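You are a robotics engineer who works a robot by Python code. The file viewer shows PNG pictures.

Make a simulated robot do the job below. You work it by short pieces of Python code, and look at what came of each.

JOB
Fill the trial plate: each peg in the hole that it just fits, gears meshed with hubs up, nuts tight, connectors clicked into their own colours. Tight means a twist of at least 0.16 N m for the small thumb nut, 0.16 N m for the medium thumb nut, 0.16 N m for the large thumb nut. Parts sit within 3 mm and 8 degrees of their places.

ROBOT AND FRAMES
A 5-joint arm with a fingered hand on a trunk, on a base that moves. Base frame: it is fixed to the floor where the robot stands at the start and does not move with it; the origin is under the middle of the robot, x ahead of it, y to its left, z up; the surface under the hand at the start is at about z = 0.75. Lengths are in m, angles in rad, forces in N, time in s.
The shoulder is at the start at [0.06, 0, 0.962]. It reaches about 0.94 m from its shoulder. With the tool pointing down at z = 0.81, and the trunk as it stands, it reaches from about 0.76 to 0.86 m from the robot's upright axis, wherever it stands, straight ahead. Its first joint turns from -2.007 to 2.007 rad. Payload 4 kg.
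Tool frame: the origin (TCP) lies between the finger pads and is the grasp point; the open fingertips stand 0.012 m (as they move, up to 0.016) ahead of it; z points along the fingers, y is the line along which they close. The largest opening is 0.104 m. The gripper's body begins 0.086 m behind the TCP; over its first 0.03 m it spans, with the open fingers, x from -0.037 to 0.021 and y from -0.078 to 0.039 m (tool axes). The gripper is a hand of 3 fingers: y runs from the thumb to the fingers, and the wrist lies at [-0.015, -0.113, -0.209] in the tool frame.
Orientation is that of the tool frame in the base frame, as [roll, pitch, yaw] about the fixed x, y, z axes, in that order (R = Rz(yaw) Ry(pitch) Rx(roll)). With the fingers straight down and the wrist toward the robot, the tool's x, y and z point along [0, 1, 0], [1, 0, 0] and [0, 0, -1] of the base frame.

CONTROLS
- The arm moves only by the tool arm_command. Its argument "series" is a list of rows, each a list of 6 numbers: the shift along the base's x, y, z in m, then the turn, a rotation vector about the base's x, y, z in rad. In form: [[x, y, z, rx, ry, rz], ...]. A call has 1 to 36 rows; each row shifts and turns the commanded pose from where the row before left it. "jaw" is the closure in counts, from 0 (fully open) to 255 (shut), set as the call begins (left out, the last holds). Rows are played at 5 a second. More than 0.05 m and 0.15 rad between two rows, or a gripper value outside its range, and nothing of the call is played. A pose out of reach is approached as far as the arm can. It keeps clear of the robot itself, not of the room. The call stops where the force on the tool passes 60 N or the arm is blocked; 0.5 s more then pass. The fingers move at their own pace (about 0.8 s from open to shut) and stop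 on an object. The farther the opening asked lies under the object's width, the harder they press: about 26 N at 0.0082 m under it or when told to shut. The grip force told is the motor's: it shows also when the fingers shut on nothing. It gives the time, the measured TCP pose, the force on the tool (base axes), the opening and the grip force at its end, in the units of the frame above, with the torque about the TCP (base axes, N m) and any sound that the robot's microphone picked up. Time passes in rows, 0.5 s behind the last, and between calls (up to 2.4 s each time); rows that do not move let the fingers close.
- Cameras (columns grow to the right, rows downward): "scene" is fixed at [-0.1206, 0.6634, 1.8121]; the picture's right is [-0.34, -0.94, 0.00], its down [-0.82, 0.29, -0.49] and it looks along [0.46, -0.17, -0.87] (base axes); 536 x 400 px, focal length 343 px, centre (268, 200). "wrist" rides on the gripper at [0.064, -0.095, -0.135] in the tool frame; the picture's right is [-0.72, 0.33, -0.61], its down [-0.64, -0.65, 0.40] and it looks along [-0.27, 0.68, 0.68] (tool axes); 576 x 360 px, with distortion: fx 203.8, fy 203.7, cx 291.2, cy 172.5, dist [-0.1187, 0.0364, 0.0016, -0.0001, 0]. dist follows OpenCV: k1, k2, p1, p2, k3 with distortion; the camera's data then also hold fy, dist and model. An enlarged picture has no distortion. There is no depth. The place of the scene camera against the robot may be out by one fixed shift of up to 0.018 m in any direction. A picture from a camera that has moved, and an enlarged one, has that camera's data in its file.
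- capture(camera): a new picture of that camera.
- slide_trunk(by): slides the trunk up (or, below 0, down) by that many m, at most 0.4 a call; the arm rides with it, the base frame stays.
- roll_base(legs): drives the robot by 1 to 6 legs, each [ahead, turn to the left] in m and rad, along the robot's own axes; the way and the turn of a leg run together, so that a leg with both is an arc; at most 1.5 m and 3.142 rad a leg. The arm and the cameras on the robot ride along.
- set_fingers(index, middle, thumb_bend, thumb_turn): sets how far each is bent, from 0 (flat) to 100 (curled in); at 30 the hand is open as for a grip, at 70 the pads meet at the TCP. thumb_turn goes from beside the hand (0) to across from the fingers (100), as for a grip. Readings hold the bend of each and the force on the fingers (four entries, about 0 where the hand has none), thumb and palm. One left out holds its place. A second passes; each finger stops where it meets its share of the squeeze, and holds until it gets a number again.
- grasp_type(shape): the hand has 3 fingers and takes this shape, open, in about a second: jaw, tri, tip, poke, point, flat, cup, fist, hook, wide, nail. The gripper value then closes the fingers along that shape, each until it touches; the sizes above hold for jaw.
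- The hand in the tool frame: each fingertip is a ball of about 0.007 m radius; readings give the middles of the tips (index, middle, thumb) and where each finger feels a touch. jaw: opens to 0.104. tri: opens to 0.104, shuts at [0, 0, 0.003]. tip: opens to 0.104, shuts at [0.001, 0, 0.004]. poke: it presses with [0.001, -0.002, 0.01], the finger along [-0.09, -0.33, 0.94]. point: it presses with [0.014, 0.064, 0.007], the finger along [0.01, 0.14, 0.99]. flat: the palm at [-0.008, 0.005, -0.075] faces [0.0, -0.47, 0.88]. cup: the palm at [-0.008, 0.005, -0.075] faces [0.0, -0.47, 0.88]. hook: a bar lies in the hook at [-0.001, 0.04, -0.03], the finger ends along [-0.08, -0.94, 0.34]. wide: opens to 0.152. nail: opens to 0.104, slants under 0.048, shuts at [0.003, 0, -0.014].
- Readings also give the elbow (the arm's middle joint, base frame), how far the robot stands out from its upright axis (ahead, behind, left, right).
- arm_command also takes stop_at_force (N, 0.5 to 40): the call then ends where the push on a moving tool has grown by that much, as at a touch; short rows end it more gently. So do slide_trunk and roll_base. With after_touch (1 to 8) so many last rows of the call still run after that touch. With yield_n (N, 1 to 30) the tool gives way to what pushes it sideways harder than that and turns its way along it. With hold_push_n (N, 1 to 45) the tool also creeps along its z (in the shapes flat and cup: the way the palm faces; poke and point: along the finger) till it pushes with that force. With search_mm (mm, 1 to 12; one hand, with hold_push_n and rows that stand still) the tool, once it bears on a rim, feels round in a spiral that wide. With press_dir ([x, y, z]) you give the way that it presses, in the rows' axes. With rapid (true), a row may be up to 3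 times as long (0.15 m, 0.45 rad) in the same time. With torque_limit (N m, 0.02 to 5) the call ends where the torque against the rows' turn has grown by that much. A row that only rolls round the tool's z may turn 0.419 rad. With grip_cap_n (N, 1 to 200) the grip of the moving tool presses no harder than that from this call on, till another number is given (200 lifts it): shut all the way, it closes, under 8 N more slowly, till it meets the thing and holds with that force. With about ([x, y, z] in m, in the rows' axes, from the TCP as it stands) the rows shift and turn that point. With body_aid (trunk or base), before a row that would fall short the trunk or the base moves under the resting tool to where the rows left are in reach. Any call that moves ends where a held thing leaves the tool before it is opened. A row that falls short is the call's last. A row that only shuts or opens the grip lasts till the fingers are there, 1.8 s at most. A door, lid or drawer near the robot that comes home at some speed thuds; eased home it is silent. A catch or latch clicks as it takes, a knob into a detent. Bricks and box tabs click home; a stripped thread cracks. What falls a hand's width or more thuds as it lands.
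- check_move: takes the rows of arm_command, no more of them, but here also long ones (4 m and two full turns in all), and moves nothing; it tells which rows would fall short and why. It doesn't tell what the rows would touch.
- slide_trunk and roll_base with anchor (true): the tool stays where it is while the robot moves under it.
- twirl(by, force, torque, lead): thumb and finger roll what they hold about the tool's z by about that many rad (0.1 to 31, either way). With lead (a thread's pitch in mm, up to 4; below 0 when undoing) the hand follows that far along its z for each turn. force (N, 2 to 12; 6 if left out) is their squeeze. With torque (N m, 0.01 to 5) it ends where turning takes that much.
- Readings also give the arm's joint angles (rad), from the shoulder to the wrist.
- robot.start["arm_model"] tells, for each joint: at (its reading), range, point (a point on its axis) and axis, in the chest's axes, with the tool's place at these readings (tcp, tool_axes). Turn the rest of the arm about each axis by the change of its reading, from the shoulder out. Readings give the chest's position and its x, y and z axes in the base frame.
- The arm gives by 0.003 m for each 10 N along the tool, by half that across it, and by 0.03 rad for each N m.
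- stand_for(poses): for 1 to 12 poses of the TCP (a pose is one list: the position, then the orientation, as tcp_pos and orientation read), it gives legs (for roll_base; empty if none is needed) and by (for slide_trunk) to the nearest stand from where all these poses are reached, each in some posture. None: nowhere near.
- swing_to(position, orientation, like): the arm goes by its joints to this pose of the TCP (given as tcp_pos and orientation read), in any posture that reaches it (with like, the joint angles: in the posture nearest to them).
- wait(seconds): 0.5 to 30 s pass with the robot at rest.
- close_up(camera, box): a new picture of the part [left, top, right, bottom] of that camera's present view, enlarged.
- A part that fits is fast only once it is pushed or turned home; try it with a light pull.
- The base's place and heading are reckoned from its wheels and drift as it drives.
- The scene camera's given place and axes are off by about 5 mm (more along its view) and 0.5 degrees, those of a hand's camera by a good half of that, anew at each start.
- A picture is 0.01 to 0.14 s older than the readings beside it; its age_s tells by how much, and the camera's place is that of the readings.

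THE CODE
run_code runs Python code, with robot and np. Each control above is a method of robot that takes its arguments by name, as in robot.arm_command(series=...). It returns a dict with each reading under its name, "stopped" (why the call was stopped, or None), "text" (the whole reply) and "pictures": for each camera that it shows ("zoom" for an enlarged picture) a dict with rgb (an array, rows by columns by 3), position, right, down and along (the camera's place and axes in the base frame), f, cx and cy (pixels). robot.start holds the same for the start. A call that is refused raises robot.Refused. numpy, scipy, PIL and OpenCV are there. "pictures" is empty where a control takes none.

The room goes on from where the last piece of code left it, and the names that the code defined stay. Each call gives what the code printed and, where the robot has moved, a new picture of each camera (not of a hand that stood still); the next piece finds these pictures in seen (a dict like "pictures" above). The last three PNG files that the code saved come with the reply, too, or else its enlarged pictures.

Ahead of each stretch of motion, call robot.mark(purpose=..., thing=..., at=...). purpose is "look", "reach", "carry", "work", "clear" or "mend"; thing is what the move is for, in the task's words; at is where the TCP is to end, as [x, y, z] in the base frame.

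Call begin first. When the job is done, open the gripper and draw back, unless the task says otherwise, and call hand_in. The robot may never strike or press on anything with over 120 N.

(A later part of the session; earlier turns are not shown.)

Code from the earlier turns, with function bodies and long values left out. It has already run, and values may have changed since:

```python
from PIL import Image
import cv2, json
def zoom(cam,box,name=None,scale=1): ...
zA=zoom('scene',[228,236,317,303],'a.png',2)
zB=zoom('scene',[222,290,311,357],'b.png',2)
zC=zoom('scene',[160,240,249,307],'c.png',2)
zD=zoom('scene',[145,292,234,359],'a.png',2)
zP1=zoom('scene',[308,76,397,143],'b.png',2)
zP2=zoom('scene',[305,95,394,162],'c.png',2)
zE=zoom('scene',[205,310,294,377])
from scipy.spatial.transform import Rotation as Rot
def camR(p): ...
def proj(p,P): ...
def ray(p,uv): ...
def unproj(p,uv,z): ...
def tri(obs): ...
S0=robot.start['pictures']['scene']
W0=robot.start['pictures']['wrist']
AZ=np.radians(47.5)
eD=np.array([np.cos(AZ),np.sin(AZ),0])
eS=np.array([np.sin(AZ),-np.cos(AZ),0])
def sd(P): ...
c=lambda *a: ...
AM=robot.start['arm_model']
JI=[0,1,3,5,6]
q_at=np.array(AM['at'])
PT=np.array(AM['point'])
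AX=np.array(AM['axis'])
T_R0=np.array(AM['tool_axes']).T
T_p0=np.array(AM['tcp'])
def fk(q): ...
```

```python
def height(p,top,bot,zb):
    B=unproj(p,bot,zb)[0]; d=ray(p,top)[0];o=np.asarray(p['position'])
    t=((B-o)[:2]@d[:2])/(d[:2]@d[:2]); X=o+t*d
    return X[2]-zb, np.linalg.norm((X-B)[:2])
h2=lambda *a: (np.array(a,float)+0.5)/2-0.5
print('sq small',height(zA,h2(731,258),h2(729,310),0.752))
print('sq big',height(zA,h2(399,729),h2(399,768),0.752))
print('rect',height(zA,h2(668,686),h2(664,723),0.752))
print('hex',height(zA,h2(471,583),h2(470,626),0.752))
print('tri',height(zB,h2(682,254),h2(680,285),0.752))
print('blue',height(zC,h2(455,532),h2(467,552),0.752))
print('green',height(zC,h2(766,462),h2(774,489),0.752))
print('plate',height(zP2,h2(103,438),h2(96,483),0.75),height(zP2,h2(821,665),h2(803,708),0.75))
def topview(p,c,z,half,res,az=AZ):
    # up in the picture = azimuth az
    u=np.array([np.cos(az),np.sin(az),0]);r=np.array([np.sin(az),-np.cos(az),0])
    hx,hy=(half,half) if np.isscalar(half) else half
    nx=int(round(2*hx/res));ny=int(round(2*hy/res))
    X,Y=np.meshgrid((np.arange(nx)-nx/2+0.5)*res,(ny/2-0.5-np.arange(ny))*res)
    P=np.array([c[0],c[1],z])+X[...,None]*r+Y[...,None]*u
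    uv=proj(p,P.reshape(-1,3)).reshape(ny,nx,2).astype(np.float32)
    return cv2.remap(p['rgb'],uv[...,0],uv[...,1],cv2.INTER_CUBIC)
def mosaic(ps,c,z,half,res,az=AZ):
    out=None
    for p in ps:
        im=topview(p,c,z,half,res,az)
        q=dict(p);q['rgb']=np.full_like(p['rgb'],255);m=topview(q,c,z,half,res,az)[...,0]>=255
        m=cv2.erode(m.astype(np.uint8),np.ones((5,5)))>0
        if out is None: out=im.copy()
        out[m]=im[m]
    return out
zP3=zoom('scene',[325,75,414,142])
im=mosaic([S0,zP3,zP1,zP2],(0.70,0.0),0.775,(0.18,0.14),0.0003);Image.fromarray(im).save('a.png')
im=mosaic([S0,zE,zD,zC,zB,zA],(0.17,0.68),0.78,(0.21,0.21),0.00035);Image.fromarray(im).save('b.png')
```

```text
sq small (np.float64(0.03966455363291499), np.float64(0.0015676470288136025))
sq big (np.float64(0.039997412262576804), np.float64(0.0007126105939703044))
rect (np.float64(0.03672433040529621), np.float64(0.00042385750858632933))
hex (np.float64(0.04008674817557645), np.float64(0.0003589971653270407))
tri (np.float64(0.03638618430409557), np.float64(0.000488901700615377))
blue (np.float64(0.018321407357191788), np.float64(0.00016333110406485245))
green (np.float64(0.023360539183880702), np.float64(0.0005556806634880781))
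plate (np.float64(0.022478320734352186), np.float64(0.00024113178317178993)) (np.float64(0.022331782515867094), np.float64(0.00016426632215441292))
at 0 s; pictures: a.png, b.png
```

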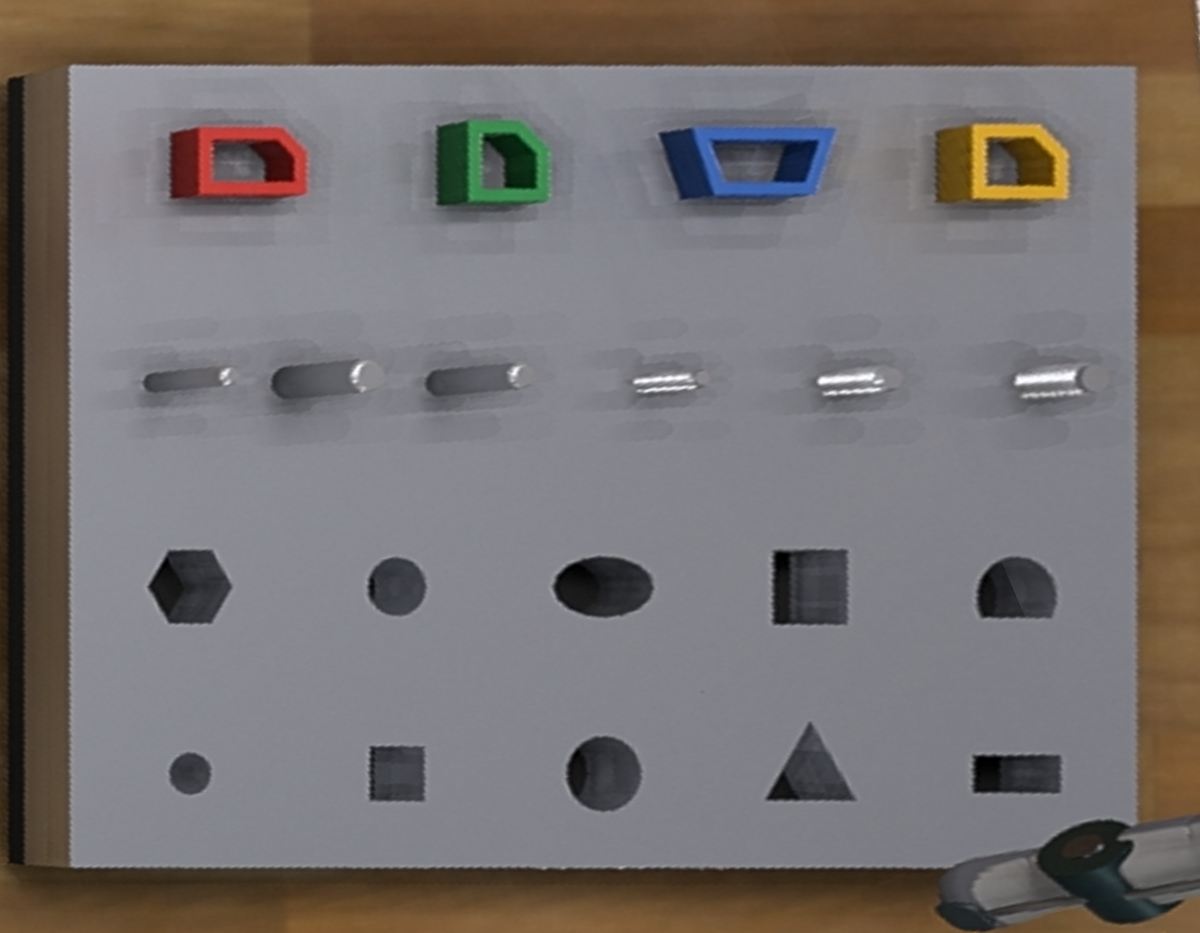

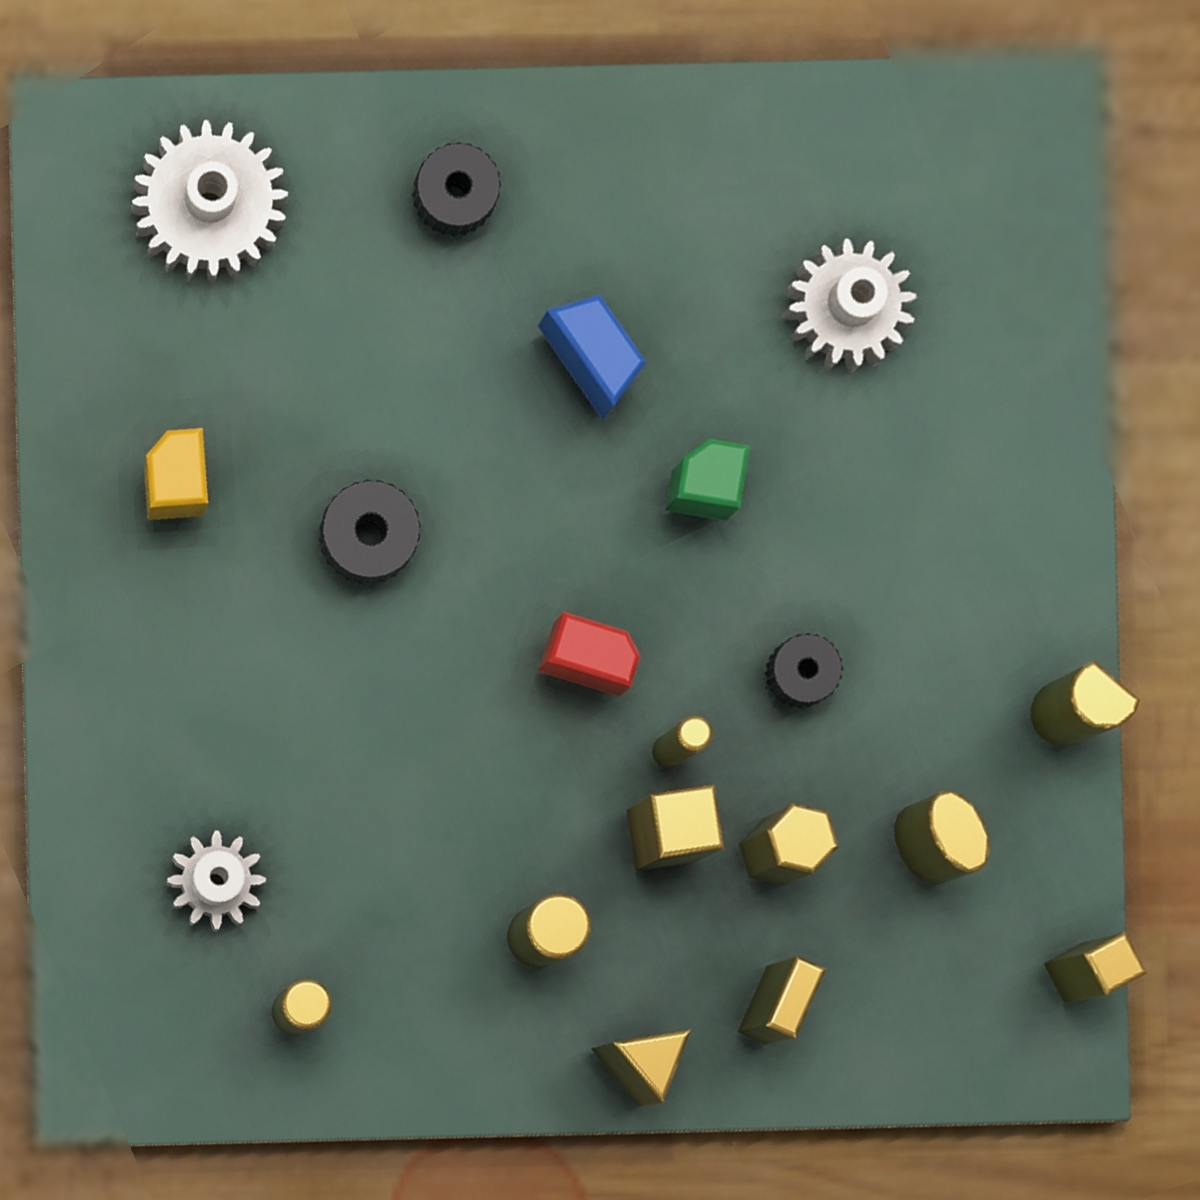

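```python
lib = r'''
import numpy as np, cv2
from scipy.optimize import least_squares
from scipy.ndimage import map_coordinates, gaussian_filter1d
def Rz(a): c,s=np.cos(a),np.sin(a); return np.array([[c,-s,0],[s,c,0],[0,0,1.]])
def ngon(n,rx,ry=None,ph=0):
    ry=rx if ry is None else ry
    a=ph+np.arange(n)*2*np.pi/n; return np.c_[rx*np.cos(a),ry*np.sin(a)]
def rect(w,h): return np.array([[w/2,-h/2],[w/2,h/2],[-w/2,h/2],[-w/2,-h/2]])
def cutrect(w,h,cx,cy): return np.array([[w/2,-h/2],[w/2,h/2-cy],[w/2-cx,h/2],[-w/2,h/2],[-w/2,-h/2]])
def dshape(r,f,n=24):
    a0=-np.arcsin(f/r); a=np.linspace(a0,np.pi-a0,n); return np.c_[r*np.cos(a),r*np.sin(a)]
def inset(poly,d):
    e=np.roll(poly,-1,0)-poly; n=np.c_[e[:,1],-e[:,0]]/np.linalg.norm(e,axis=1)[:,None]
    n0=np.roll(n,1,0); return poly-d*(n+n0)/(1+(n*n0).sum(1))[:,None]
def counts(poly,step=0.001):
    L=np.linalg.norm(np.roll(poly,-1,0)-poly,axis=1); return np.maximum(1,np.round(L/step)).astype(int)
def ring(poly,z,cnt,m=0.12):
    P=[];T=[];I=[]
    for i,k in enumerate(cnt):
        a=poly[i];b=poly[(i+1)%len(poly)]
        t=np.array([.5]) if k==1 else np.linspace(m,1-m,k)
        P.append(a+t[:,None]*(b-a));T.append(np.tile((b-a)/np.linalg.norm(b-a),(k,1)));I+= [i]*k
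    P=np.vstack(P);T=np.vstack(T)
    return np.c_[P,np.full(len(P),z)],np.c_[T,np.zeros(len(T))],np.array(I)
def edge_search(p,P,T,R,pol=None,ming=4.0,chan=None):
    uv=proj(p,P); t=proj(p,P+1e-4*T)-uv; t/=np.linalg.norm(t,axis=1)[:,None]+1e-12
    n=np.c_[-t[:,1],t[:,0]]
    s=np.arange(-R-2,R+2.01,0.25)
    img=p['rgb'].astype(np.float32)
    if chan is not None: img=chan(img)
    if img.ndim==2: img=img[...,None]
    H,W=img.shape[:2]; prof=0
    for o in (-1.2,0,1.2):
        q=uv[:,None,:]+s[None,:,None]*n[:,None,:]+o*t[:,None,:]+PIXOFF
        prof=prof+cv2.remap(img,q[...,0].astype(np.float32),q[...,1].astype(np.float32),cv2.INTER_LINEAR,borderMode=cv2.BORDER_REPLICATE).reshape(len(P),len(s),-1)/3
    g=gaussian_filter1d(prof,3.0,axis=1,order=1)*4
    if pol is None: G=np.sqrt((g**2).mean(2))
    else: G=np.maximum(0,g.mean(2)*np.asarray(pol).reshape(-1,1))
    w=np.exp(-0.5*(s/(R*0.9))**2)*(abs(s)<=R)
    pk=np.zeros_like(G,bool); pk[:,1:-1]=(G[:,1:-1]>=G[:,:-2])&(G[:,1:-1]>=G[:,2:])
    k=np.argmax(G*w*pk,1); k=np.clip(k,1,len(s)-2); i=np.arange(len(P))
    a,b,c=G[i,k-1],G[i,k],G[i,k+1]; den=a-2*b+c
    off=s[k]+0.25*np.clip(np.where(abs(den)>1e-9,0.5*(a-c)/np.where(abs(den)>1e-9,den,1),0),-1,1)
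    ok=(b>ming)&(abs(off)<=R)&(uv[:,0]>R+2)&(uv[:,0]<W-R-3)&(uv[:,1]>R+2)&(uv[:,1]<H-R-3)
    ok&=((P-p['position'])@np.asarray(p['along']))>0.02
    return uv+off[:,None]*n,n,ok
PIXOFF=-0.5
def edge_fit(model,x0,Rs=(8,4,2.5,2),prior=None,scale=0.5,ming=4.0,chan=None):
    # model(x,ref)-> list of (pic,P,T,pol); ref fixes which edges are sampled
    x=np.array(x0,float)
    for R in Rs:
        ref=x.copy(); obs=[edge_search(p,P,T,R,pol,ming,chan) for p,P,T,pol in model(x,ref)]
        def res(y):
            r=[((proj(p,P)-u)*n).sum(1)[ok] for (p,P,T,pol),(u,n,ok) in zip(model(y,ref),obs)]
            r=np.concatenate(r); sc=max(scale,R/5)
            r=np.sign(r)*sc*np.sqrt(np.log1p((r/sc)**2))
            return r if prior is None else np.r_[r,prior(y)]
        s=least_squares(res,x,x_scale='jac',diff_step=None,max_nfev=30); x=s.x
    r=np.concatenate([((proj(p,P)-u)*n).sum(1)[ok] for (p,P,T,pol),(u,n,ok) in zip(model(x,ref),obs)])
    try: sd_=np.sqrt(np.diag(np.linalg.inv(s.jac.T@s.jac)))
    except Exception: sd_=None
    return x,dict(n=len(r),of=sum(len(o[2]) for o in obs),inl=int((abs(r)<1).sum()),med=float(np.median(abs(r))) if len(r) else 9,sd=sd_)
def overlay(p,Ps,name=None,k=2,col=(255,0,255),crop=None):
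    im=cv2.resize(p['rgb'],None,fx=k,fy=k,interpolation=cv2.INTER_CUBIC).copy()
    for P in Ps:
        for u in proj(p,P)*k-0.5:
            if abs(u).max()<5000: cv2.circle(im,(int(round(u[0]*16)),int(round(u[1]*16))),14,col,-1,cv2.LINE_AA,4)
    if crop is not None:
        u=(proj(p,np.vstack(Ps))*k); lo=np.maximum(0,u.min(0)-crop).astype(int); hi=(u.max(0)+crop).astype(int); im=im[lo[1]:hi[1],lo[0]:hi[0]]
    if name: Image.fromarray(im).save(name)
    return im
def zoom_at(cam,p,X,k=6,name=None):
    H,W=p['rgb'].shape[:2]; u=proj(p,X)[0]; w,h=W/k,H/k
    l=float(np.clip(u[0]-w/2,0,W-w)); t=float(np.clip(u[1]-h/2,0,H-h))
    return zoom(cam,[int(round(l)),int(round(t)),int(round(l+w)),int(round(t+h))],name)
def tile(ims,name,cols=3,size=None):
    if size: ims=[cv2.resize(i,None,fx=size/max(i.shape[:2]),fy=size/max(i.shape[:2]),interpolation=cv2.INTER_AREA) for i in ims]
    h=max(i.shape[0] for i in ims);w=max(i.shape[1] for i in ims);rows=(len(ims)+cols-1)//cols
    out=np.zeros((rows*h,min(cols,len(ims))*w,3),np.uint8)
    for j,i in enumerate(ims): out[j//cols*h:j//cols*h+i.shape[0],j%cols*w:j%cols*w+i.shape[1]]=i
    Image.fromarray(out).save(name)
'''
open('lib1.py','w').write(lib);exec(lib)
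mm=1e-3
HP={'hex':(-124,-36),'r16':(-62,-36),'oval':(0,-36),'sq22':(62,-36),'D':(124,-36),'r12':(-124,-92),'sq16':(-62,-92),'r22':(0,-92),'tri':(62,-92),'rect':(124,-92)}
SH={'hex':(lambda a:ngon(6,a[0]/np.sqrt(3)),[22]),'r16':(lambda a:ngon(48,a[0]/2),[17]),'oval':(lambda a:ngon(48,a[0]/2,a[1]/2),[30,18]),
'sq22':(lambda a:rect(a[0],a[1]),[22,22]),'D':(lambda a:dshape(a[0]/2,a[1]),[24,6]),'r12':(lambda a:ngon(36,a[0]/2),[12.5]),'sq16':(lambda a:rect(a[0],a[1]),[16.5,16.5]),
'r22':(lambda a:ngon(48,a[0]/2),[22]),'tri':(lambda a:ngon(3,a[0]/np.sqrt(3),ph=np.pi/2),[27]),'rect':(lambda a:rect(a[0],a[1]),[26,11])}
PC=np.array([0.70,0,0.775])+eS*0.00105; PR=Rz(AZ-np.pi/2)
ims=[]
for k,(fn,a0) in SH.items():
    X=PC+PR@np.array([HP[k][0]*mm,HP[k][1]*mm,0]); z=zoom_at('scene',S0,X)
    cnt=counts(fn(np.array(a0)*mm))
    def model(x,ref):
        P,T,_=ring(fn(x[2:]*mm)+x[:2]*mm,0,cnt); return [(z,PC+P@PR.T,T@PR.T,None)]
    x,inf=edge_fit(model,[HP[k][0],HP[k][1]+(-2.5 if k=='D' else 0)]+a0,Rs=(6,3,2))
    print(k,x.round(2),inf['n'],inf['inl'],round(inf['med'],2))
    ims.append(overlay(z,[model(x,x)[0][1]],k=4,crop=25))
tile(ims,'a.png',5)
```

```text
hex [-124.28  -36.5    21.89] 78 78 0.05
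r16 [-62.06 -36.4   17.43] 48 48 0.04
oval [ -0.24 -36.57  29.7   18.05] 76 76 0.05
sq22 [ 61.9  -36.59  22.25  22.28] 88 88 0.06
D [123.91 -39.49  23.94   6.27] 67 67 0.04
r12 [-124.21  -92.57   12.34] 36 36 0.04
sq16 [-62.29 -92.6   16.37  16.36] 64 64 0.04
r22 [ -0.2  -92.69  22.35] 48 48 0.03
tri [ 61.7  -92.65  27.31] 81 81 0.06
rect [123.81 -92.73  26.15  11.2 ] 74 74 0.08
at 0 s; pictures: a.png
```

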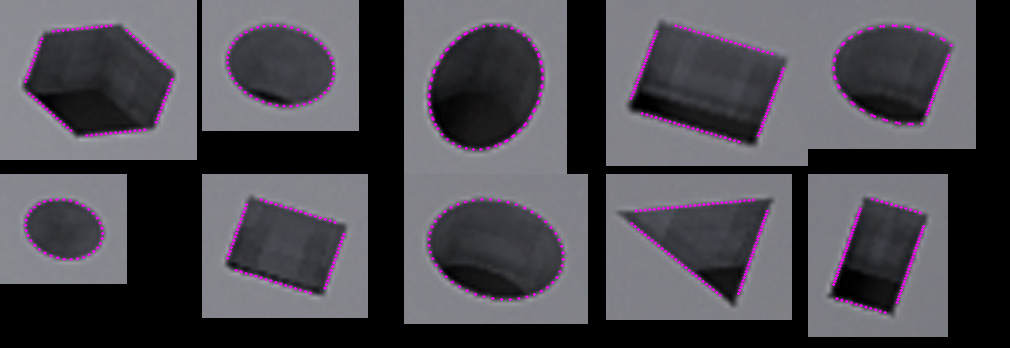

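```python
lib2=r'''
from scipy.spatial import ConvexHull
def prism(poly,h,c,cb=None):
    cb=c if cb is None else cb
    f=lambda q,z:np.c_[q,np.full(len(q),z)]
    return np.vstack([f(inset(poly,cb),0),f(poly,cb),f(poly,h-c),f(inset(poly,c),h)])
def sil(p,V,Vref,step=3.0):
    u=proj(p,Vref); hv=ConvexHull(u).vertices; P=[];T=[];acc=0
    for a,b in zip(hv,np.roll(hv,-1)):
        L=np.linalg.norm(u[a]-u[b])
        if L<2*step:
            acc+=L
            if acc<step or L<0.3: continue
            acc=0;t=np.array([.5])
        else: t=np.linspace(1.5/L,1-1.5/L,int(L/step))
        d=V[b]-V[a];P.append(V[a]+t[:,None]*d);T.append(np.tile(d/np.linalg.norm(d),(len(t),1)))
    return np.vstack(P),np.vstack(T)
'''
open('lib2.py','w').write(lib2);exec(lib2)
def trap(a,b,h): return np.array([[b/2,-h/2],[a/2,h/2],[-a/2,h/2],[-b/2,-h/2]])
PS={k:(v[0],[a-0.6 for a in v[1]]) for k,v in SH.items()}
PS['red']=(lambda a:cutrect(a[0],a[1],a[2],a[3]),[28,16,6,6])
PS['green']=(lambda a:cutrect(a[0],a[1],a[2],a[3]),[20,20,7,7])
PS['yellow']=(lambda a:cutrect(a[0],a[1],a[2],a[3]),[24,19,7,7])
PS['blue']=(lambda a:trap(a[0],a[1],a[2]),[37,27,18])
init={'hex':(806,838,-13),'r16':(307,1003,0),'oval':(958,832,118),'sq22':(687,821,8),'D':(1105,693,141),'r12':(694,733,0),'sq16':(1116,963,24),'r22':(559,926,0),'tri':(656,1057,69.5),'rect':(797,997,66),
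'red':(594,651,-16.5),'green':(713,472,83.5),'yellow':(177,467,92.5),'blue':(595,349,126)}
MC=np.array([0.17,0.68,0.78]);ZM=0.752
PART={};ims=[]
for k,(u,v,th) in init.items():
    X=MC+eS*(u-600)*0.00035+eD*(600-v)*0.00035
    con=k in('red','green','yellow','blue'); h0=0.024 if con else 0.04
    o=S0['position']; X=o+(X-o)*((ZM+h0-o[2])/(X[2]-o[2]))
    z=zoom_at('scene',S0,X); fn,a0=PS[k]
    def V(x): return prism(fn(x[4:]*mm),x[3]*mm,0.001)@Rz(np.radians(x[2])+AZ-np.pi/2).T+[x[0]*mm,x[1]*mm,ZM]
    def model(x,ref): return [(z,*sil(z,V(x),V(ref)),None)]
    x0=np.array([X[0]/mm,X[1]/mm,th,h0/mm]+a0)
    x,inf=edge_fit(model,x0,Rs=(6,4,2.5,2),prior=lambda y:np.r_[(y[2]-th)*(1 if k[0]=='r' and k[1].isdigit() else 0.02),(y[3]-h0/mm)*0.05,(y[4:]-a0)*0.05],ming=2)
    print(k,x.round(2),inf['n'],inf['inl'],round(inf['med'],2));PART[k]=x
    ims.append(overlay(z,[model(x,x)[0][1]],k=3,crop=20))
tile(ims,'a.png',5)
```

```text
hex [161.68 571.64 -13.37  40.41  21.56] 57 48 0.24
r16 [ -4.71 645.61  -0.    60.58  14.24] 30 24 0.22
oval [203.92 536.54 116.29  36.7   30.26  19.29] 50 48 0.13
sq22 [137.42 604.14   8.19  37.63  22.6   18.38] 57 55 0.06
D [272.41 538.02 139.64  40.46  23.57   6.19] 50 44 0.14
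r12 [158.76 623.62  -0.    39.38  11.93] 27 23 0.11
sq16 [213.17 466.6   28.37  36.08  17.71  15.64] 52 50 0.38
r22 [ 77.86 606.86  -0.    51.62  19.53] 31 26 0.13
tri [ 74.12 548.77  68.95  30.37  26.34] 61 55 0.1
rect [122.78 532.98  65.94  40.29  26.07  10.47] 57 56 0.04
red [159.3  667.93 -17.19  14.48  30.    18.55   3.34   6.84] 61 59 0.08
green [231.75 686.35  81.32  15.36  22.57  22.04   8.18  10.68] 54 50 0.14
yellow [ 93.55 814.65  94.23  22.95  26.19  19.09   6.54   6.63] 63 61 0.07
blue [229.01 745.51 124.52  32.97  40.68  25.1   16.07] 70 61 0.2
at 0 s; pictures: a.png
```

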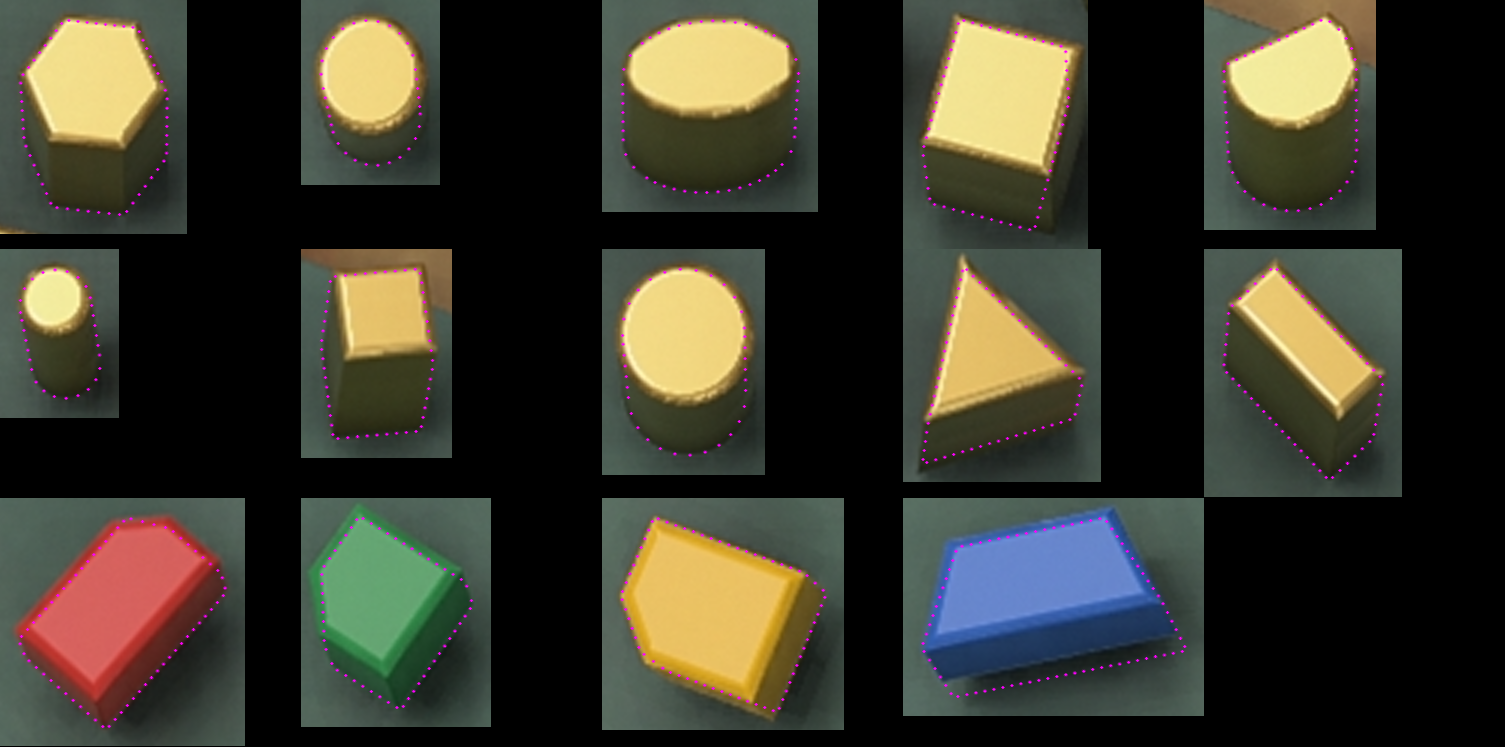

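```python
HOLE={'hex':ngon(6,21.9*mm/np.sqrt(3)),'r16':ngon(48,17.43*mm/2),'oval':ngon(48,29.7*mm/2,18.05*mm/2),'sq22':rect(22.27*mm,22.27*mm),'D':dshape(23.94*mm/2,6.27*mm),
'r12':ngon(36,12.34*mm/2),'sq16':rect(16.37*mm,16.37*mm),'r22':ngon(48,22.35*mm/2),'tri':ngon(3,27.31*mm/np.sqrt(3),ph=np.pi/2),'rect':rect(26.15*mm,11.2*mm)}
HXY={k:np.array(v,float)*mm for k,v in HP.items()};HXY['D']=np.array([124,-38.9])*mm
def hole_pts(keys):
    P=[];T=[]
    for k in keys:
        a,b,_=ring(HOLE[k]+HXY[k],0,counts(HOLE[k]));P.append(a);T.append(b)
    return np.vstack(P),np.vstack(T)
def plate6(pics,keys,c0,R0,Rs=(10,5,2.5,2),tiltw=0.0):
    P,T=hole_pts(keys)
    def pose(x): return c0+x[:3]*mm,Rot.from_rotvec(np.radians(x[3:])).as_matrix()@R0
    def model(x,ref):
        c,R=pose(x); return [(p,c+P@R.T,T@R.T,-1) for p in pics]
    x,inf=edge_fit(model,np.zeros(6),Rs=Rs,prior=lambda y:np.r_[y[:3]*0.01,y[3:5]*(0.01+tiltw),y[5]*0.01])
    return pose(x),x,inf
PC0=PC+PR@np.array([-0.15*mm,-0.55*mm,0])
zs=[zoom_at('scene',S0,PC0+PR@np.array([x,-0.064,0])) for x in(-0.07,0.07)]
(cs,Rs_),x,inf=plate6(zs,list(HOLE),PC0,PR,Rs=(4,2,2));print('scene',x,inf)
zw=[zoom_at('wrist',W0,PC0+PR@np.array([x,y,0]),k=4) for x,y in((-0.1,-0.064),(0.03,-0.05))]
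keys=['hex','r16','oval','sq22','r12','sq16','r22','D']
(cw,Rw),x,inf=plate6(zw,keys,PC0+[-0.002,0.001,0],PR,Rs=(14,8,4,2,2));print('wrist',x,cw,inf)
P,T=hole_pts(keys)
tile([overlay(z,[cw+P@Rw.T],k=1) for z in zw],'a.png',2)
R_=Rot.from_euler('xyz',robot.start['orientation']).as_matrix()
print(R_.T@(W0['position']-robot.start['tcp_pos']),camR(W0)@R_)
print(repr(W0['position']),[repr(float(v)) for v in W0['right']],robot.start['tcp_pos'])
```

```text
scene [ 9.2338 -6.0833 -5.7982  0.4002 -1.8896  0.0962] {'n': 192, 'of': 1318, 'inl': 155, 'med': 0.3384929597793332, 'sd': array([4.4578, 4.1869, 6.094 , 0.3795, 0.2858, 0.1494])}
wrist [-28.2634  -0.3868   2.9244 -34.3512  24.4241  -1.0472] [ 0.67   -0.0004  0.7779] {'n': 60, 'of': 1008, 'inl': 42, 'med': 0.4316643093944129, 'sd': array([0.6975, 0.6113, 1.6017, 0.5657, 0.267 , 0.1471])}
[ 0.066  -0.095  -0.1343] [[-0.7215  0.3261 -0.6108]
 [-0.6394 -0.6521  0.4072]
 [-0.2656  0.6844  0.6791]]
array([0.4686, 0.0869, 1.1542]) ['0.3295', '-0.7213', '0.6092'] [0.5638, 0.0216, 1.0197]
at 0 s; pictures: a.png
```

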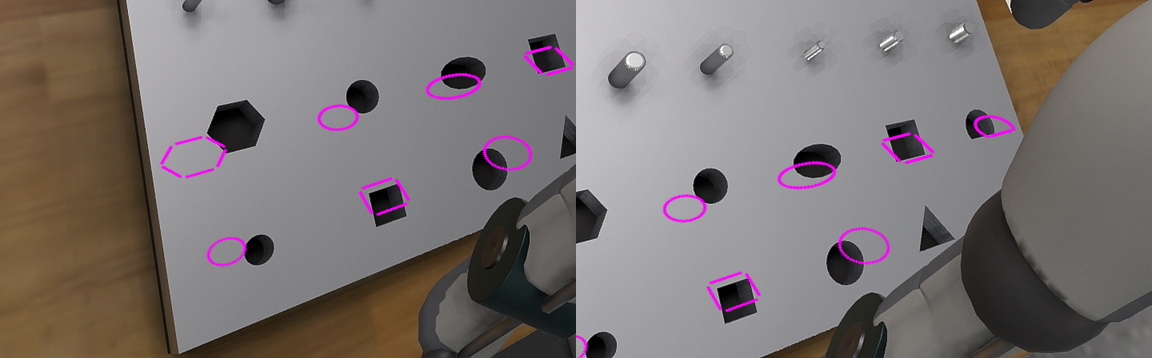

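```python
def plate6(pics,keys,c0,R0,Rs=(10,5,2.5,2),tiltw=0.0):
    P,T=hole_pts(keys)
    def pose(x): return c0+x[:3]*mm,Rot.from_rotvec(np.radians(x[3:])).as_matrix()@R0
    def model(x,ref):
        c,R=pose(x); return [(p,c+P@R.T,T@R.T,1) for p in pics]
    x,inf=edge_fit(model,np.zeros(6),Rs=Rs,prior=lambda y:np.r_[y[:3]*0.01,y[3:5]*(0.01+tiltw),y[5]*0.01])
    return pose(x),x,inf
(cs,Rs_),x,inf=plate6(zs,list(HOLE),PC0,PR,Rs=(4,2,2));print('scene',x,inf)
(cw,Rw),x,inf=plate6(zw,keys,PC0+[-0.002,0.001,0],PR,Rs=(14,8,4,2,2));print('wrist',x,cw,inf)
P,T=hole_pts(keys)
tile([overlay(z,[cw+P@Rw.T],k=1) for z in zw],'a.png',2)
```

```text
scene [-0.663   0.5144  0.6997 -0.0291  0.0965 -0.0435] {'n': 1195, 'of': 1318, 'inl': 1195, 'med': 0.061140496444248585, 'sd': array([0.7478, 0.6815, 1.0062, 0.0739, 0.0701, 0.0198])}
wrist [-0.1856 -0.9336  1.9915 -0.194  -0.1177  0.2673] [ 0.6981 -0.0009  0.777 ] {'n': 886, 'of': 1008, 'inl': 886, 'med': 0.11281811529323156, 'sd': array([0.1142, 0.0792, 0.2809, 0.1314, 0.0958, 0.0217])}
at 0 s; pictures: a.png
```

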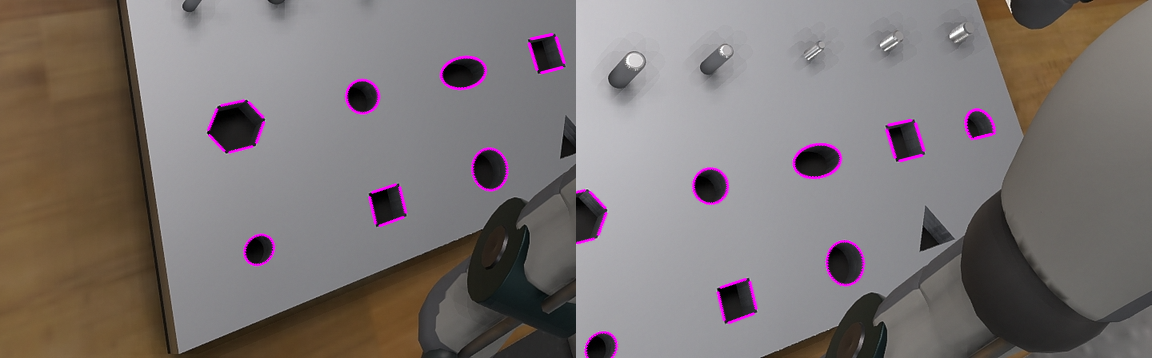

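```python
lib3=r'''
U_TOOL=np.array([0,0.6018,0.7986]); W_TOOL=np.array([-0.0151,-0.1134,-0.2092])
def Rof(r): return Rot.from_euler('xyz',r['orientation']).as_matrix()
def shoulder(r): return np.array(r['chest position'])+0.06*np.array(r['chest axes'][0])
def heading(r): a=r['chest axes'][0]; return np.arctan2(a[1],a[0])
def wrap(a): return (a+np.pi)%(2*np.pi)-np.pi
def R_tool(a,psi,flip=False,beta=0.0):
    # a: azimuth of the arm's plane; psi: pinch line against that plane; beta: finger side of the pinch raised
    p=a+psi; y=np.array([np.cos(p)*np.cos(beta),np.sin(p)*np.cos(beta),np.sin(beta)]); h=np.array([-np.sin(p),np.cos(p),0]); dn=np.cross(h,y)
    n=np.array([-np.sin(a),np.cos(a),0]); A=dn@n;B=h@n;C=-0.7536*(y@n)
    t=np.arcsin(C/np.hypot(A,B))-np.arctan2(A,B)
    z=np.cos(t)*dn+np.sin(t)*h; R=np.c_[np.cross(y,z),y,z]
    return Rz(np.pi)@R if flip else R
def solve_az(P,sh,Rfun):
    a=np.arctan2(P[1]-sh[1],P[0]-sh[0])
    for _ in range(30):
        R=Rfun(a); w=P+R@W_TOOL; off=(w-sh)@np.array([-np.sin(a),np.cos(a),0]); a+=0.7*off/np.hypot(*(P-sh)[:2])
    return a,Rfun(a)
def pose_psi(P,sh,psi=0.0,flip=False,beta=0.0): return solve_az(np.asarray(P,float),sh,lambda a:R_tool(a,psi,flip,beta))
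def pose_pinch(P,sh,p,beta=0.0): return solve_az(np.asarray(P,float),sh,lambda a:R_tool(a,wrap(p-a),False,beta))
def rows_of(poses):
    return [np.r_[b[0]-a[0],Rot.from_matrix(b[1]@a[1].T).as_rotvec()].tolist() for a,b in zip(poses[:-1],poses[1:])]
def brief(r):
    print({k:r.get(k) for k in('stopped','time','tcp_pos','orientation','contact_force','gripper_width','grasp_force')})
'''
open('lib3.py','w').write(lib3);exec(lib3)
r=robot.start;sh=np.array([0.06,0,0.962])
P0=np.array(r['tcp_pos']);R0=Rof(r)
a,R=pose_psi(P0,sh,0);print(a,Rot.from_matrix(R@R0.T).as_rotvec())
def chk(P,R):
    o=robot.check_move(series=rows_of([(P0,R0),(np.array(P),R)]));print(o['text'])
for P,psi in (([0.0,0.645,0.785],0),([0.55,-0.01,0.79],0),([0.55,-0.01,0.79],0.5),([0.55,-0.01,0.79],-0.6)):
    a,R=pose_psi(P,sh,psi);print(np.degrees(a),Rot.from_matrix(R).as_euler('xyz'));chk(P,R)
a,R=pose_psi([0.55,0,0.80],sh,-0.2,True);print(robot.stand_for(poses=[[0.55,0,0.80]+Rot.from_matrix(R).as_euler('xyz').tolist()])['text'])
tips=P0+np.array(r['fingertips'])@R0.T
ims=[]
for X in (tips[0],tips[2]):
    z=zoom_at('wrist',W0,X,k=4);cs_=[]
    for t in tips:
        d=t-z['position'];d/=np.linalg.norm(d);e1=np.cross(d,[0,0,1]);e1/=np.linalg.norm(e1);e2=np.cross(d,e1);q=ngon(40,0.007);cs_.append(t+q[:,:1]*e1+q[:,1:]*e2)
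    ims.append(overlay(z,cs_,k=1))
tile(ims,'a.png',2)
```

```text
0.012898736293902242 [-0.002  -0.0006  0.0087]
93.97884777796534 [ 3.1416  0.     -3.0721]
would fall short: row 1 (row 1: the arm can't take that pose from this posture; short by 0.571 m and 1.047 rad; another posture of the arm reaches the last pose; with body_aid the robot looks for a place from which the rows are in reach)
fingertips at the last pose, as now bent (base frame): [[-0.01, 0.702, 0.782], [0.007, 0.705, 0.781], [0.004, 0.586, 0.783]]
-2.934696604646225 [3.1416 0.     1.5196]
every row is in reach
fingertips at the last pose, as now bent (base frame): [[0.608, -0.007, 0.787], [0.608, -0.024, 0.786], [0.491, -0.007, 0.788]]
-0.10059433641627225 [3.1416 0.4243 2.069 ]
every row is in reach
fingertips at the last pose, as now bent (base frame): [[0.599, 0.021, 0.785], [0.607, 0.008, 0.791], [0.499, -0.039, 0.788]]
-5.342361366508423 [ 3.1416 -0.5417  0.8776]
every row is in reach
fingertips at the last pose, as now bent (base frame): [[0.599, -0.042, 0.79], [0.591, -0.053, 0.781], [0.505, 0.029, 0.788]]
legs: [[0.075, 0.0]]
by: 0.0
at 0 s; pictures: scene, wrist, a.png
```

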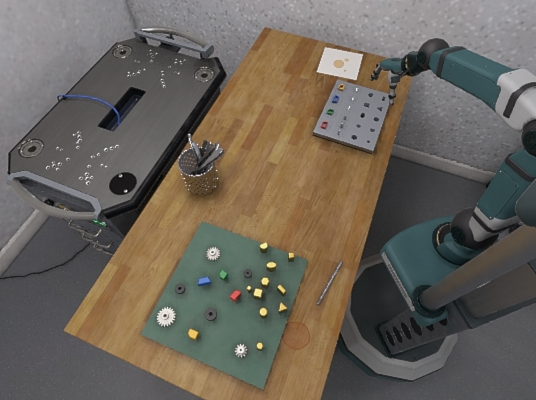

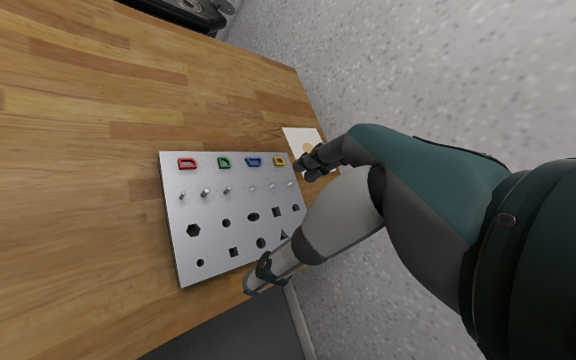

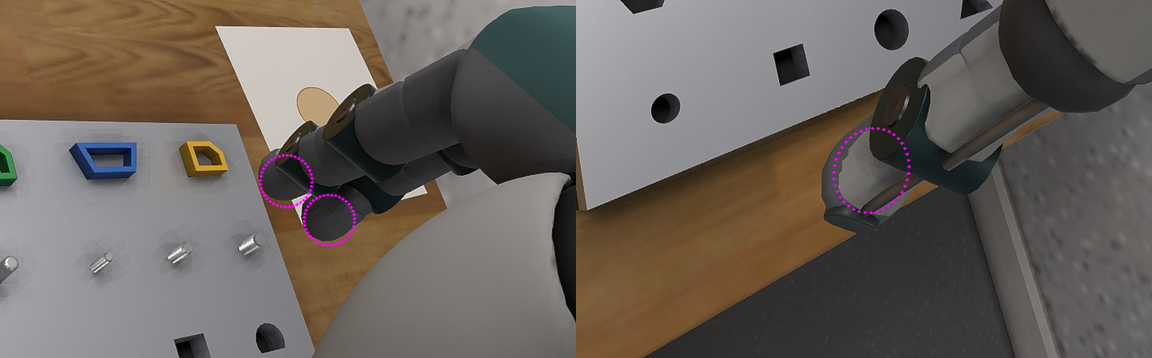

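```python
ZT=0.792
ims=[];MAT={}
TOPS={}
for k,(u,v,th) in init.items():
    con=k in('red','green','yellow','blue'); zt=0.782 if con else ZT
    X=MC+eS*(u-600)*0.00035+eD*(600-v)*0.00035
    o=S0['position']; X=o+(X-o)*((zt-o[2])/(X[2]-o[2]))
    z=zoom_at('scene',S0,X); fn,a0=PS[k]; a0=np.array(a0,float)
    ins=1.8*mm if con else 1.0*mm
    cnt=counts(fn(a0*mm))
    def model(x,ref):
        P,T,_=ring(inset(fn(x[3:]*mm),ins),0,cnt);R=Rz(np.radians(x[2])+AZ-np.pi/2)
        return [(z,P@R.T+[x[0]*mm,x[1]*mm,zt],T@R.T,-1)]
    x0=np.r_[X[0]/mm,X[1]/mm,th,a0]
    x,inf=edge_fit(model,x0,Rs=(6,4,2.5,2),prior=lambda y:np.r_[(y[2]-th)*(1 if k[0]=='r' and k[1].isdigit() else 0.02),(y[3:]-a0)*0.05],ming=2,chan=(lambda i:i[...,2]) if not con else (lambda i:i.min(2)))
    print(k,x.round(2),inf['n'],inf['inl'],round(inf['med'],2),sd(np.r_[x[:2]*mm,0])[0,:2]);MAT[k]=x
    ims.append(overlay(z,[model(x,x)[0][1]],k=3,crop=20))
tile(ims,'a.png',7)
lib4=r'''
from scipy.ndimage import uniform_filter1d
def plan(way,sh,vmax=0.046,wmax=0.135,acc=0.012,smooth=0.03,flip=False,beta=0.0,cyl=True):
    # way: list of (P,psi); returns feasible poses, one per row
    W=[]
    for P,psi in way:
        d=np.asarray(P)-sh; a=np.arctan2(d[1],d[0])
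        if W: a=W[-1][0]+wrap(a-W[-1][0])
        W.append([a,np.hypot(d[0],d[1]),P[2],psi])
    W=np.array(W);Q=[W[0]]
    for a,b in zip(W[:-1],W[1:]):
        L=max(np.linalg.norm([(b[0]-a[0])*a[1],b[1]-a[1],b[2]-a[2]]),0.4*abs(b[3]-a[3]));n=max(1,int(np.ceil(L/0.001)))
        Q+= [a+(b-a)*t for t in np.arange(1,n+1)/n]
    Q=np.array(Q);k=int(smooth/0.001)
    if k>1 and len(way)>2:
        Q=np.vstack([np.tile(Q[0],(k,1)),Q,np.tile(Q[-1],(k,1))]);Q=uniform_filter1d(Q,k,axis=0,mode='nearest')
    X=np.c_[sh[0]+Q[:,1]*np.cos(Q[:,0]),sh[1]+Q[:,1]*np.sin(Q[:,0]),Q[:,2]]
    dpsi=np.diff(Q[:,3]);da=np.diff(Q[:,0]);dt=np.diff(np.arcsin(np.clip(0.7536*np.tan(Q[:,3]),-1,1)))
    ds=np.maximum(np.linalg.norm(np.diff(X,axis=0),axis=1),np.hypot(da+dpsi,dt)*vmax/wmax)+1e-9
    S=np.r_[0,np.cumsum(ds)];L=S[-1]
    for n in range(1,200):
        i=np.arange(n);v=np.minimum(vmax,acc*(np.minimum(i,n-1-i)+0.7))
        if v.sum()>=L: break
    s=np.cumsum(v)*L/v.sum();out=[]
    for si in s:
        P=np.array([np.interp(si,S,X[:,j]) for j in range(3)]);psi=np.interp(si,S,Q[:,3])
        out.append((P,pose_psi(P,sh,psi,flip,beta)[1]))
    return out
'''
open('lib4.py','w').write(lib4);exec(lib4)
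tgt=np.r_[MAT['r16'][:2]*mm,0.835]
ps=plan([(P0,0),(tgt+[0,0,0.03],0),(tgt,0)],sh)
rows=rows_of([(P0,R0)]+ps);print(len(rows),np.linalg.norm(np.array(rows)[:,:3],axis=1).max(),np.linalg.norm(np.array(rows)[:,3:],axis=1).max())
print(robot.check_move(series=rows)['text'])
```

```text
hex [162.68 571.63 -14.26  21.47] 72 72 0.13 [-0.2662  0.5314]
r16 [ -2.5  645.27  -0.    16.51] 48 48 0.15 [-0.4378  0.4741]
oval [204.15 536.73 116.85  29.62  17.9 ] 76 70 0.23 [-0.2121  0.5336]
sq22 [137.18 603.07   7.9   21.91  21.53] 84 84 0.04 [-0.3063  0.5373]
D [273.53 537.69 139.55  23.81   5.86] 67 67 0.15 [-0.1616  0.5812]
r12 [159.64 623.67   0.    11.53] 36 36 0.17 [-0.3036  0.5677]
sq16 [212.73 466.73  28.29  16.91  15.81] 64 63 0.1 [-0.1585  0.4878]
r22 [ 79.93 606.31   0.    21.67] 48 48 0.13 [-0.3507  0.501 ]
tri [ 73.07 549.9   69.47  27.53] 78 78 0.1 [-0.3176  0.4548]
rect [123.87 532.86  65.94  25.73  10.92] 70 70 0.03 [-0.2687  0.4765]
red [157.18 667.73 -17.48  30.2   17.84   6.93   6.84] 84 84 0.03 [-0.3352  0.5985]
green [229.   686.07  80.38  21.85  22.09   7.69   7.88] 76 76 0.03 [-0.2947  0.6605]
yellow [ 91.54 813.87  93.96  25.86  19.93   7.55   7.69] 82 82 0.03 [-0.4823  0.6619]
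blue [230.49 745.58 124.65  40.36  28.53  17.91] 102 102 0.02 [-0.3338  0.7054]
25 0.04559413658500975 0.08464133991265091
every row is in reach
fingertips at the last pose, as now bent (base frame): [[-0.013, 0.703, 0.832], [0.004, 0.705, 0.831], [0.002, 0.586, 0.833]]
at 0 s; pictures: scene, wrist, a.png
```

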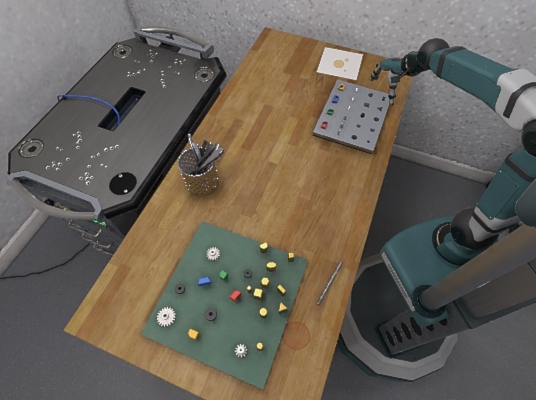

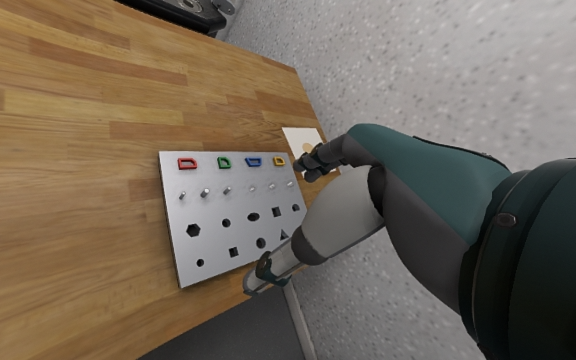

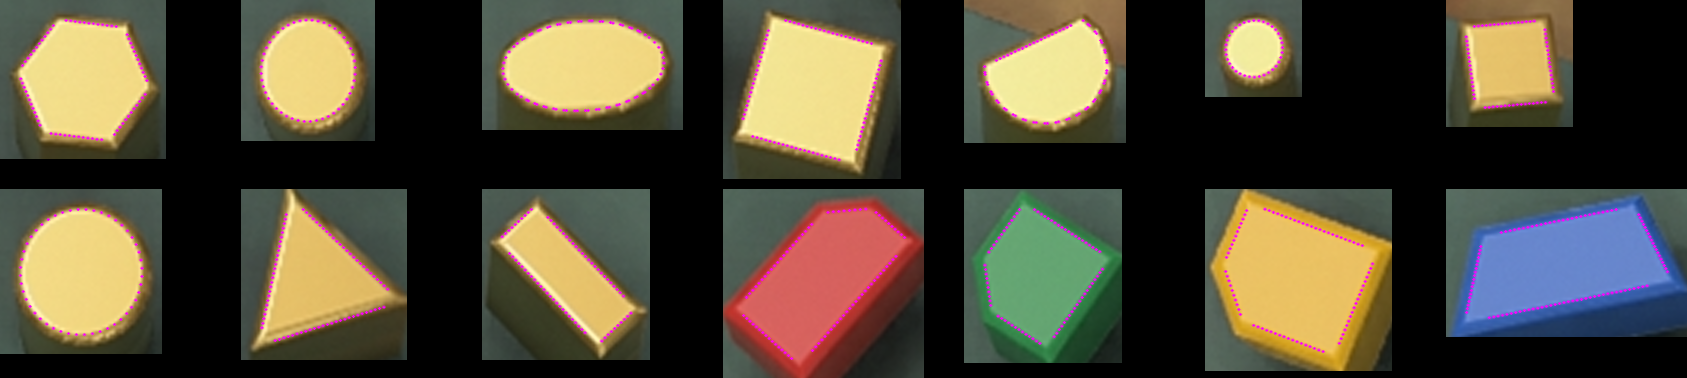

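```python
import pickle
LOG=[]
class St: pass
G=St();G.r=robot.start;G.cmd=(P0,R0);G.sh=sh.copy()
def note_r(r,tag=''):
    G.r=r;LOG.append((tag,{k:v for k,v in r.items() if k!='pictures'},{c:{a:b for a,b in p.items() if a!='rgb'} for c,p in r.get('pictures',{}).items()}))
    return r
def run(poses,tag='',hold=0,**kw):
    rows=rows_of([G.cmd]+list(poses))+[[0]*6]*hold
    r=robot.arm_command(series=rows,**kw);note_r(r,tag)
    if r['stopped'] or any(k in kw for k in('hold_push_n','yield_n','search_mm')): G.cmd=(np.array(r['tcp_pos']),Rof(r))
    elif len(poses): G.cmd=poses[-1]
    return r
def err(r=None):
    r=r or G.r
    return (np.array(r['tcp_pos'])-G.cmd[0])/mm,np.degrees(Rot.from_matrix(Rof(r)@G.cmd[1].T).as_rotvec())
tgt=np.r_[MAT['r16'][:2]*mm,0.825]
ps=plan([(P0,0),(tgt+[0,0,0.04],0),(tgt,0)],sh)
robot.mark(purpose='reach',thing='medium round peg',at=tgt.tolist())
r=run(ps,'hover r16',jaw=160);print(r['text']);print(err())
W=r['pictures']['wrist'];print(Rof(r).T@(W['position']-r['tcp_pos']))
z=zoom_at('wrist',W,np.r_[tgt[:2],0.79],k=3,name='a.png')
```

```text
time: 5.7
tcp_pos: [-0.0028, 0.6449, 0.8237]
orientation: [-3.141, 0.001, -3.069]
contact_force: [0.5, 0.8, -0.7]
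ft_torque: [0.0, 0.0, -0.03]
gripper_width: 0.039
grasp_force: 0.1
shape: jaw
bend: [56.0, 55.0, 55.0, 100.0]
finger forces: [0.1, 0.1, 0.0, 0.0, 0.0, 0.1]
fingertips: [[0.0059, 0.0265, 0.0047], [-0.0112, 0.0256, 0.0042], [-0.0001, -0.0267, 0.0027]]
joint angles: [-1.644, 0.625, 0.0, 1.588, 0.0, 0.283, 0.0]
elbow: [0.0409, 0.2291, 1.2156]
joints allow a turn about the tool's z of: [0.0, 0.0]
trunk travel left (down, up): [-0.475, 0.515]
robot x, y, heading: [-0.0014, -0.0017, 0.003]
stands out: [0.286, 0.286, 0.709, 0.326]
chest position: [-0.0005, 0.0005, 0.9637]
chest axes: [[1.0, 0.0, 0.0], [0.0, 1.0, -0.0001], [0.0, 0.0001, 1.0]]
(array([-0.2951, -0.3703, -1.3   ]), array([-0.0297, -0.0596, -0.0389]))
Traceback (most recent call last):
  File "code14", line 22, in <module>
    W=r['pictures']['wrist'];print(Rof(r).T@(W['position']-r['tcp_pos']))
      ~~~~~~~~~~~~~^^^^^^^^^
KeyError: 'wrist'
at 6 s; pictures: scene, wrist
```

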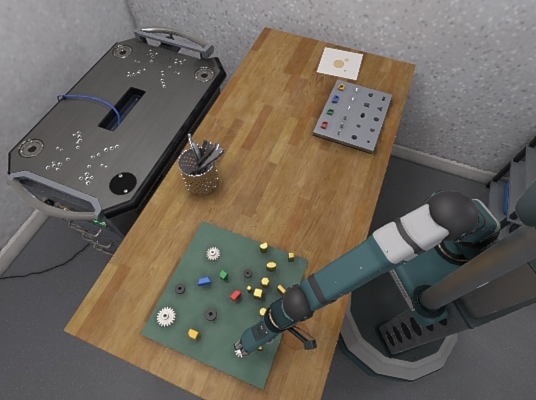

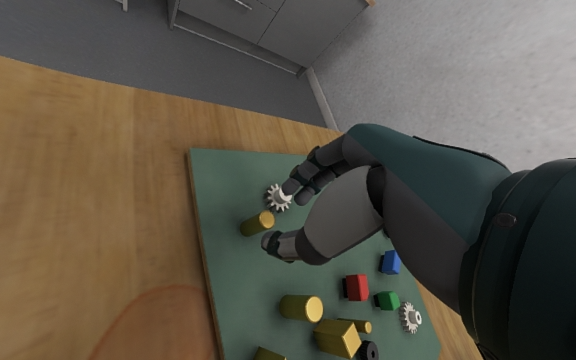

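```python
W=seen['wrist'];r=G.r
print(Rof(r).T@(W['position']-r['tcp_pos']),camR(W)@Rof(r))
z=zoom_at('wrist',W,np.r_[tgt[:2],0.785],k=3,name='a.png')
z2=zoom('scene',[416,100,536,260],'b.png',1.5)
z3=zoom('wrist',[0,0,400,160],'c.png',1.5)
print('cabinet',sd(unproj(W,[[170,27],[300,76],[125,10],[0,50]],0.0)))
```

```text
[ 0.0626 -0.0932 -0.1351] [[-0.7195  0.3272 -0.6127]
 [-0.6414 -0.6512  0.4055]
 [-0.2663  0.6847  0.6784]]
cabinet [[-1.9221  0.5681  0.    ]
 [-1.9953  1.8161 -0.    ]
 [-1.9026  0.3306  0.    ]
 [-1.3296  0.0219  0.    ]]
at 6 s; pictures: a.png, b.png, c.png
```

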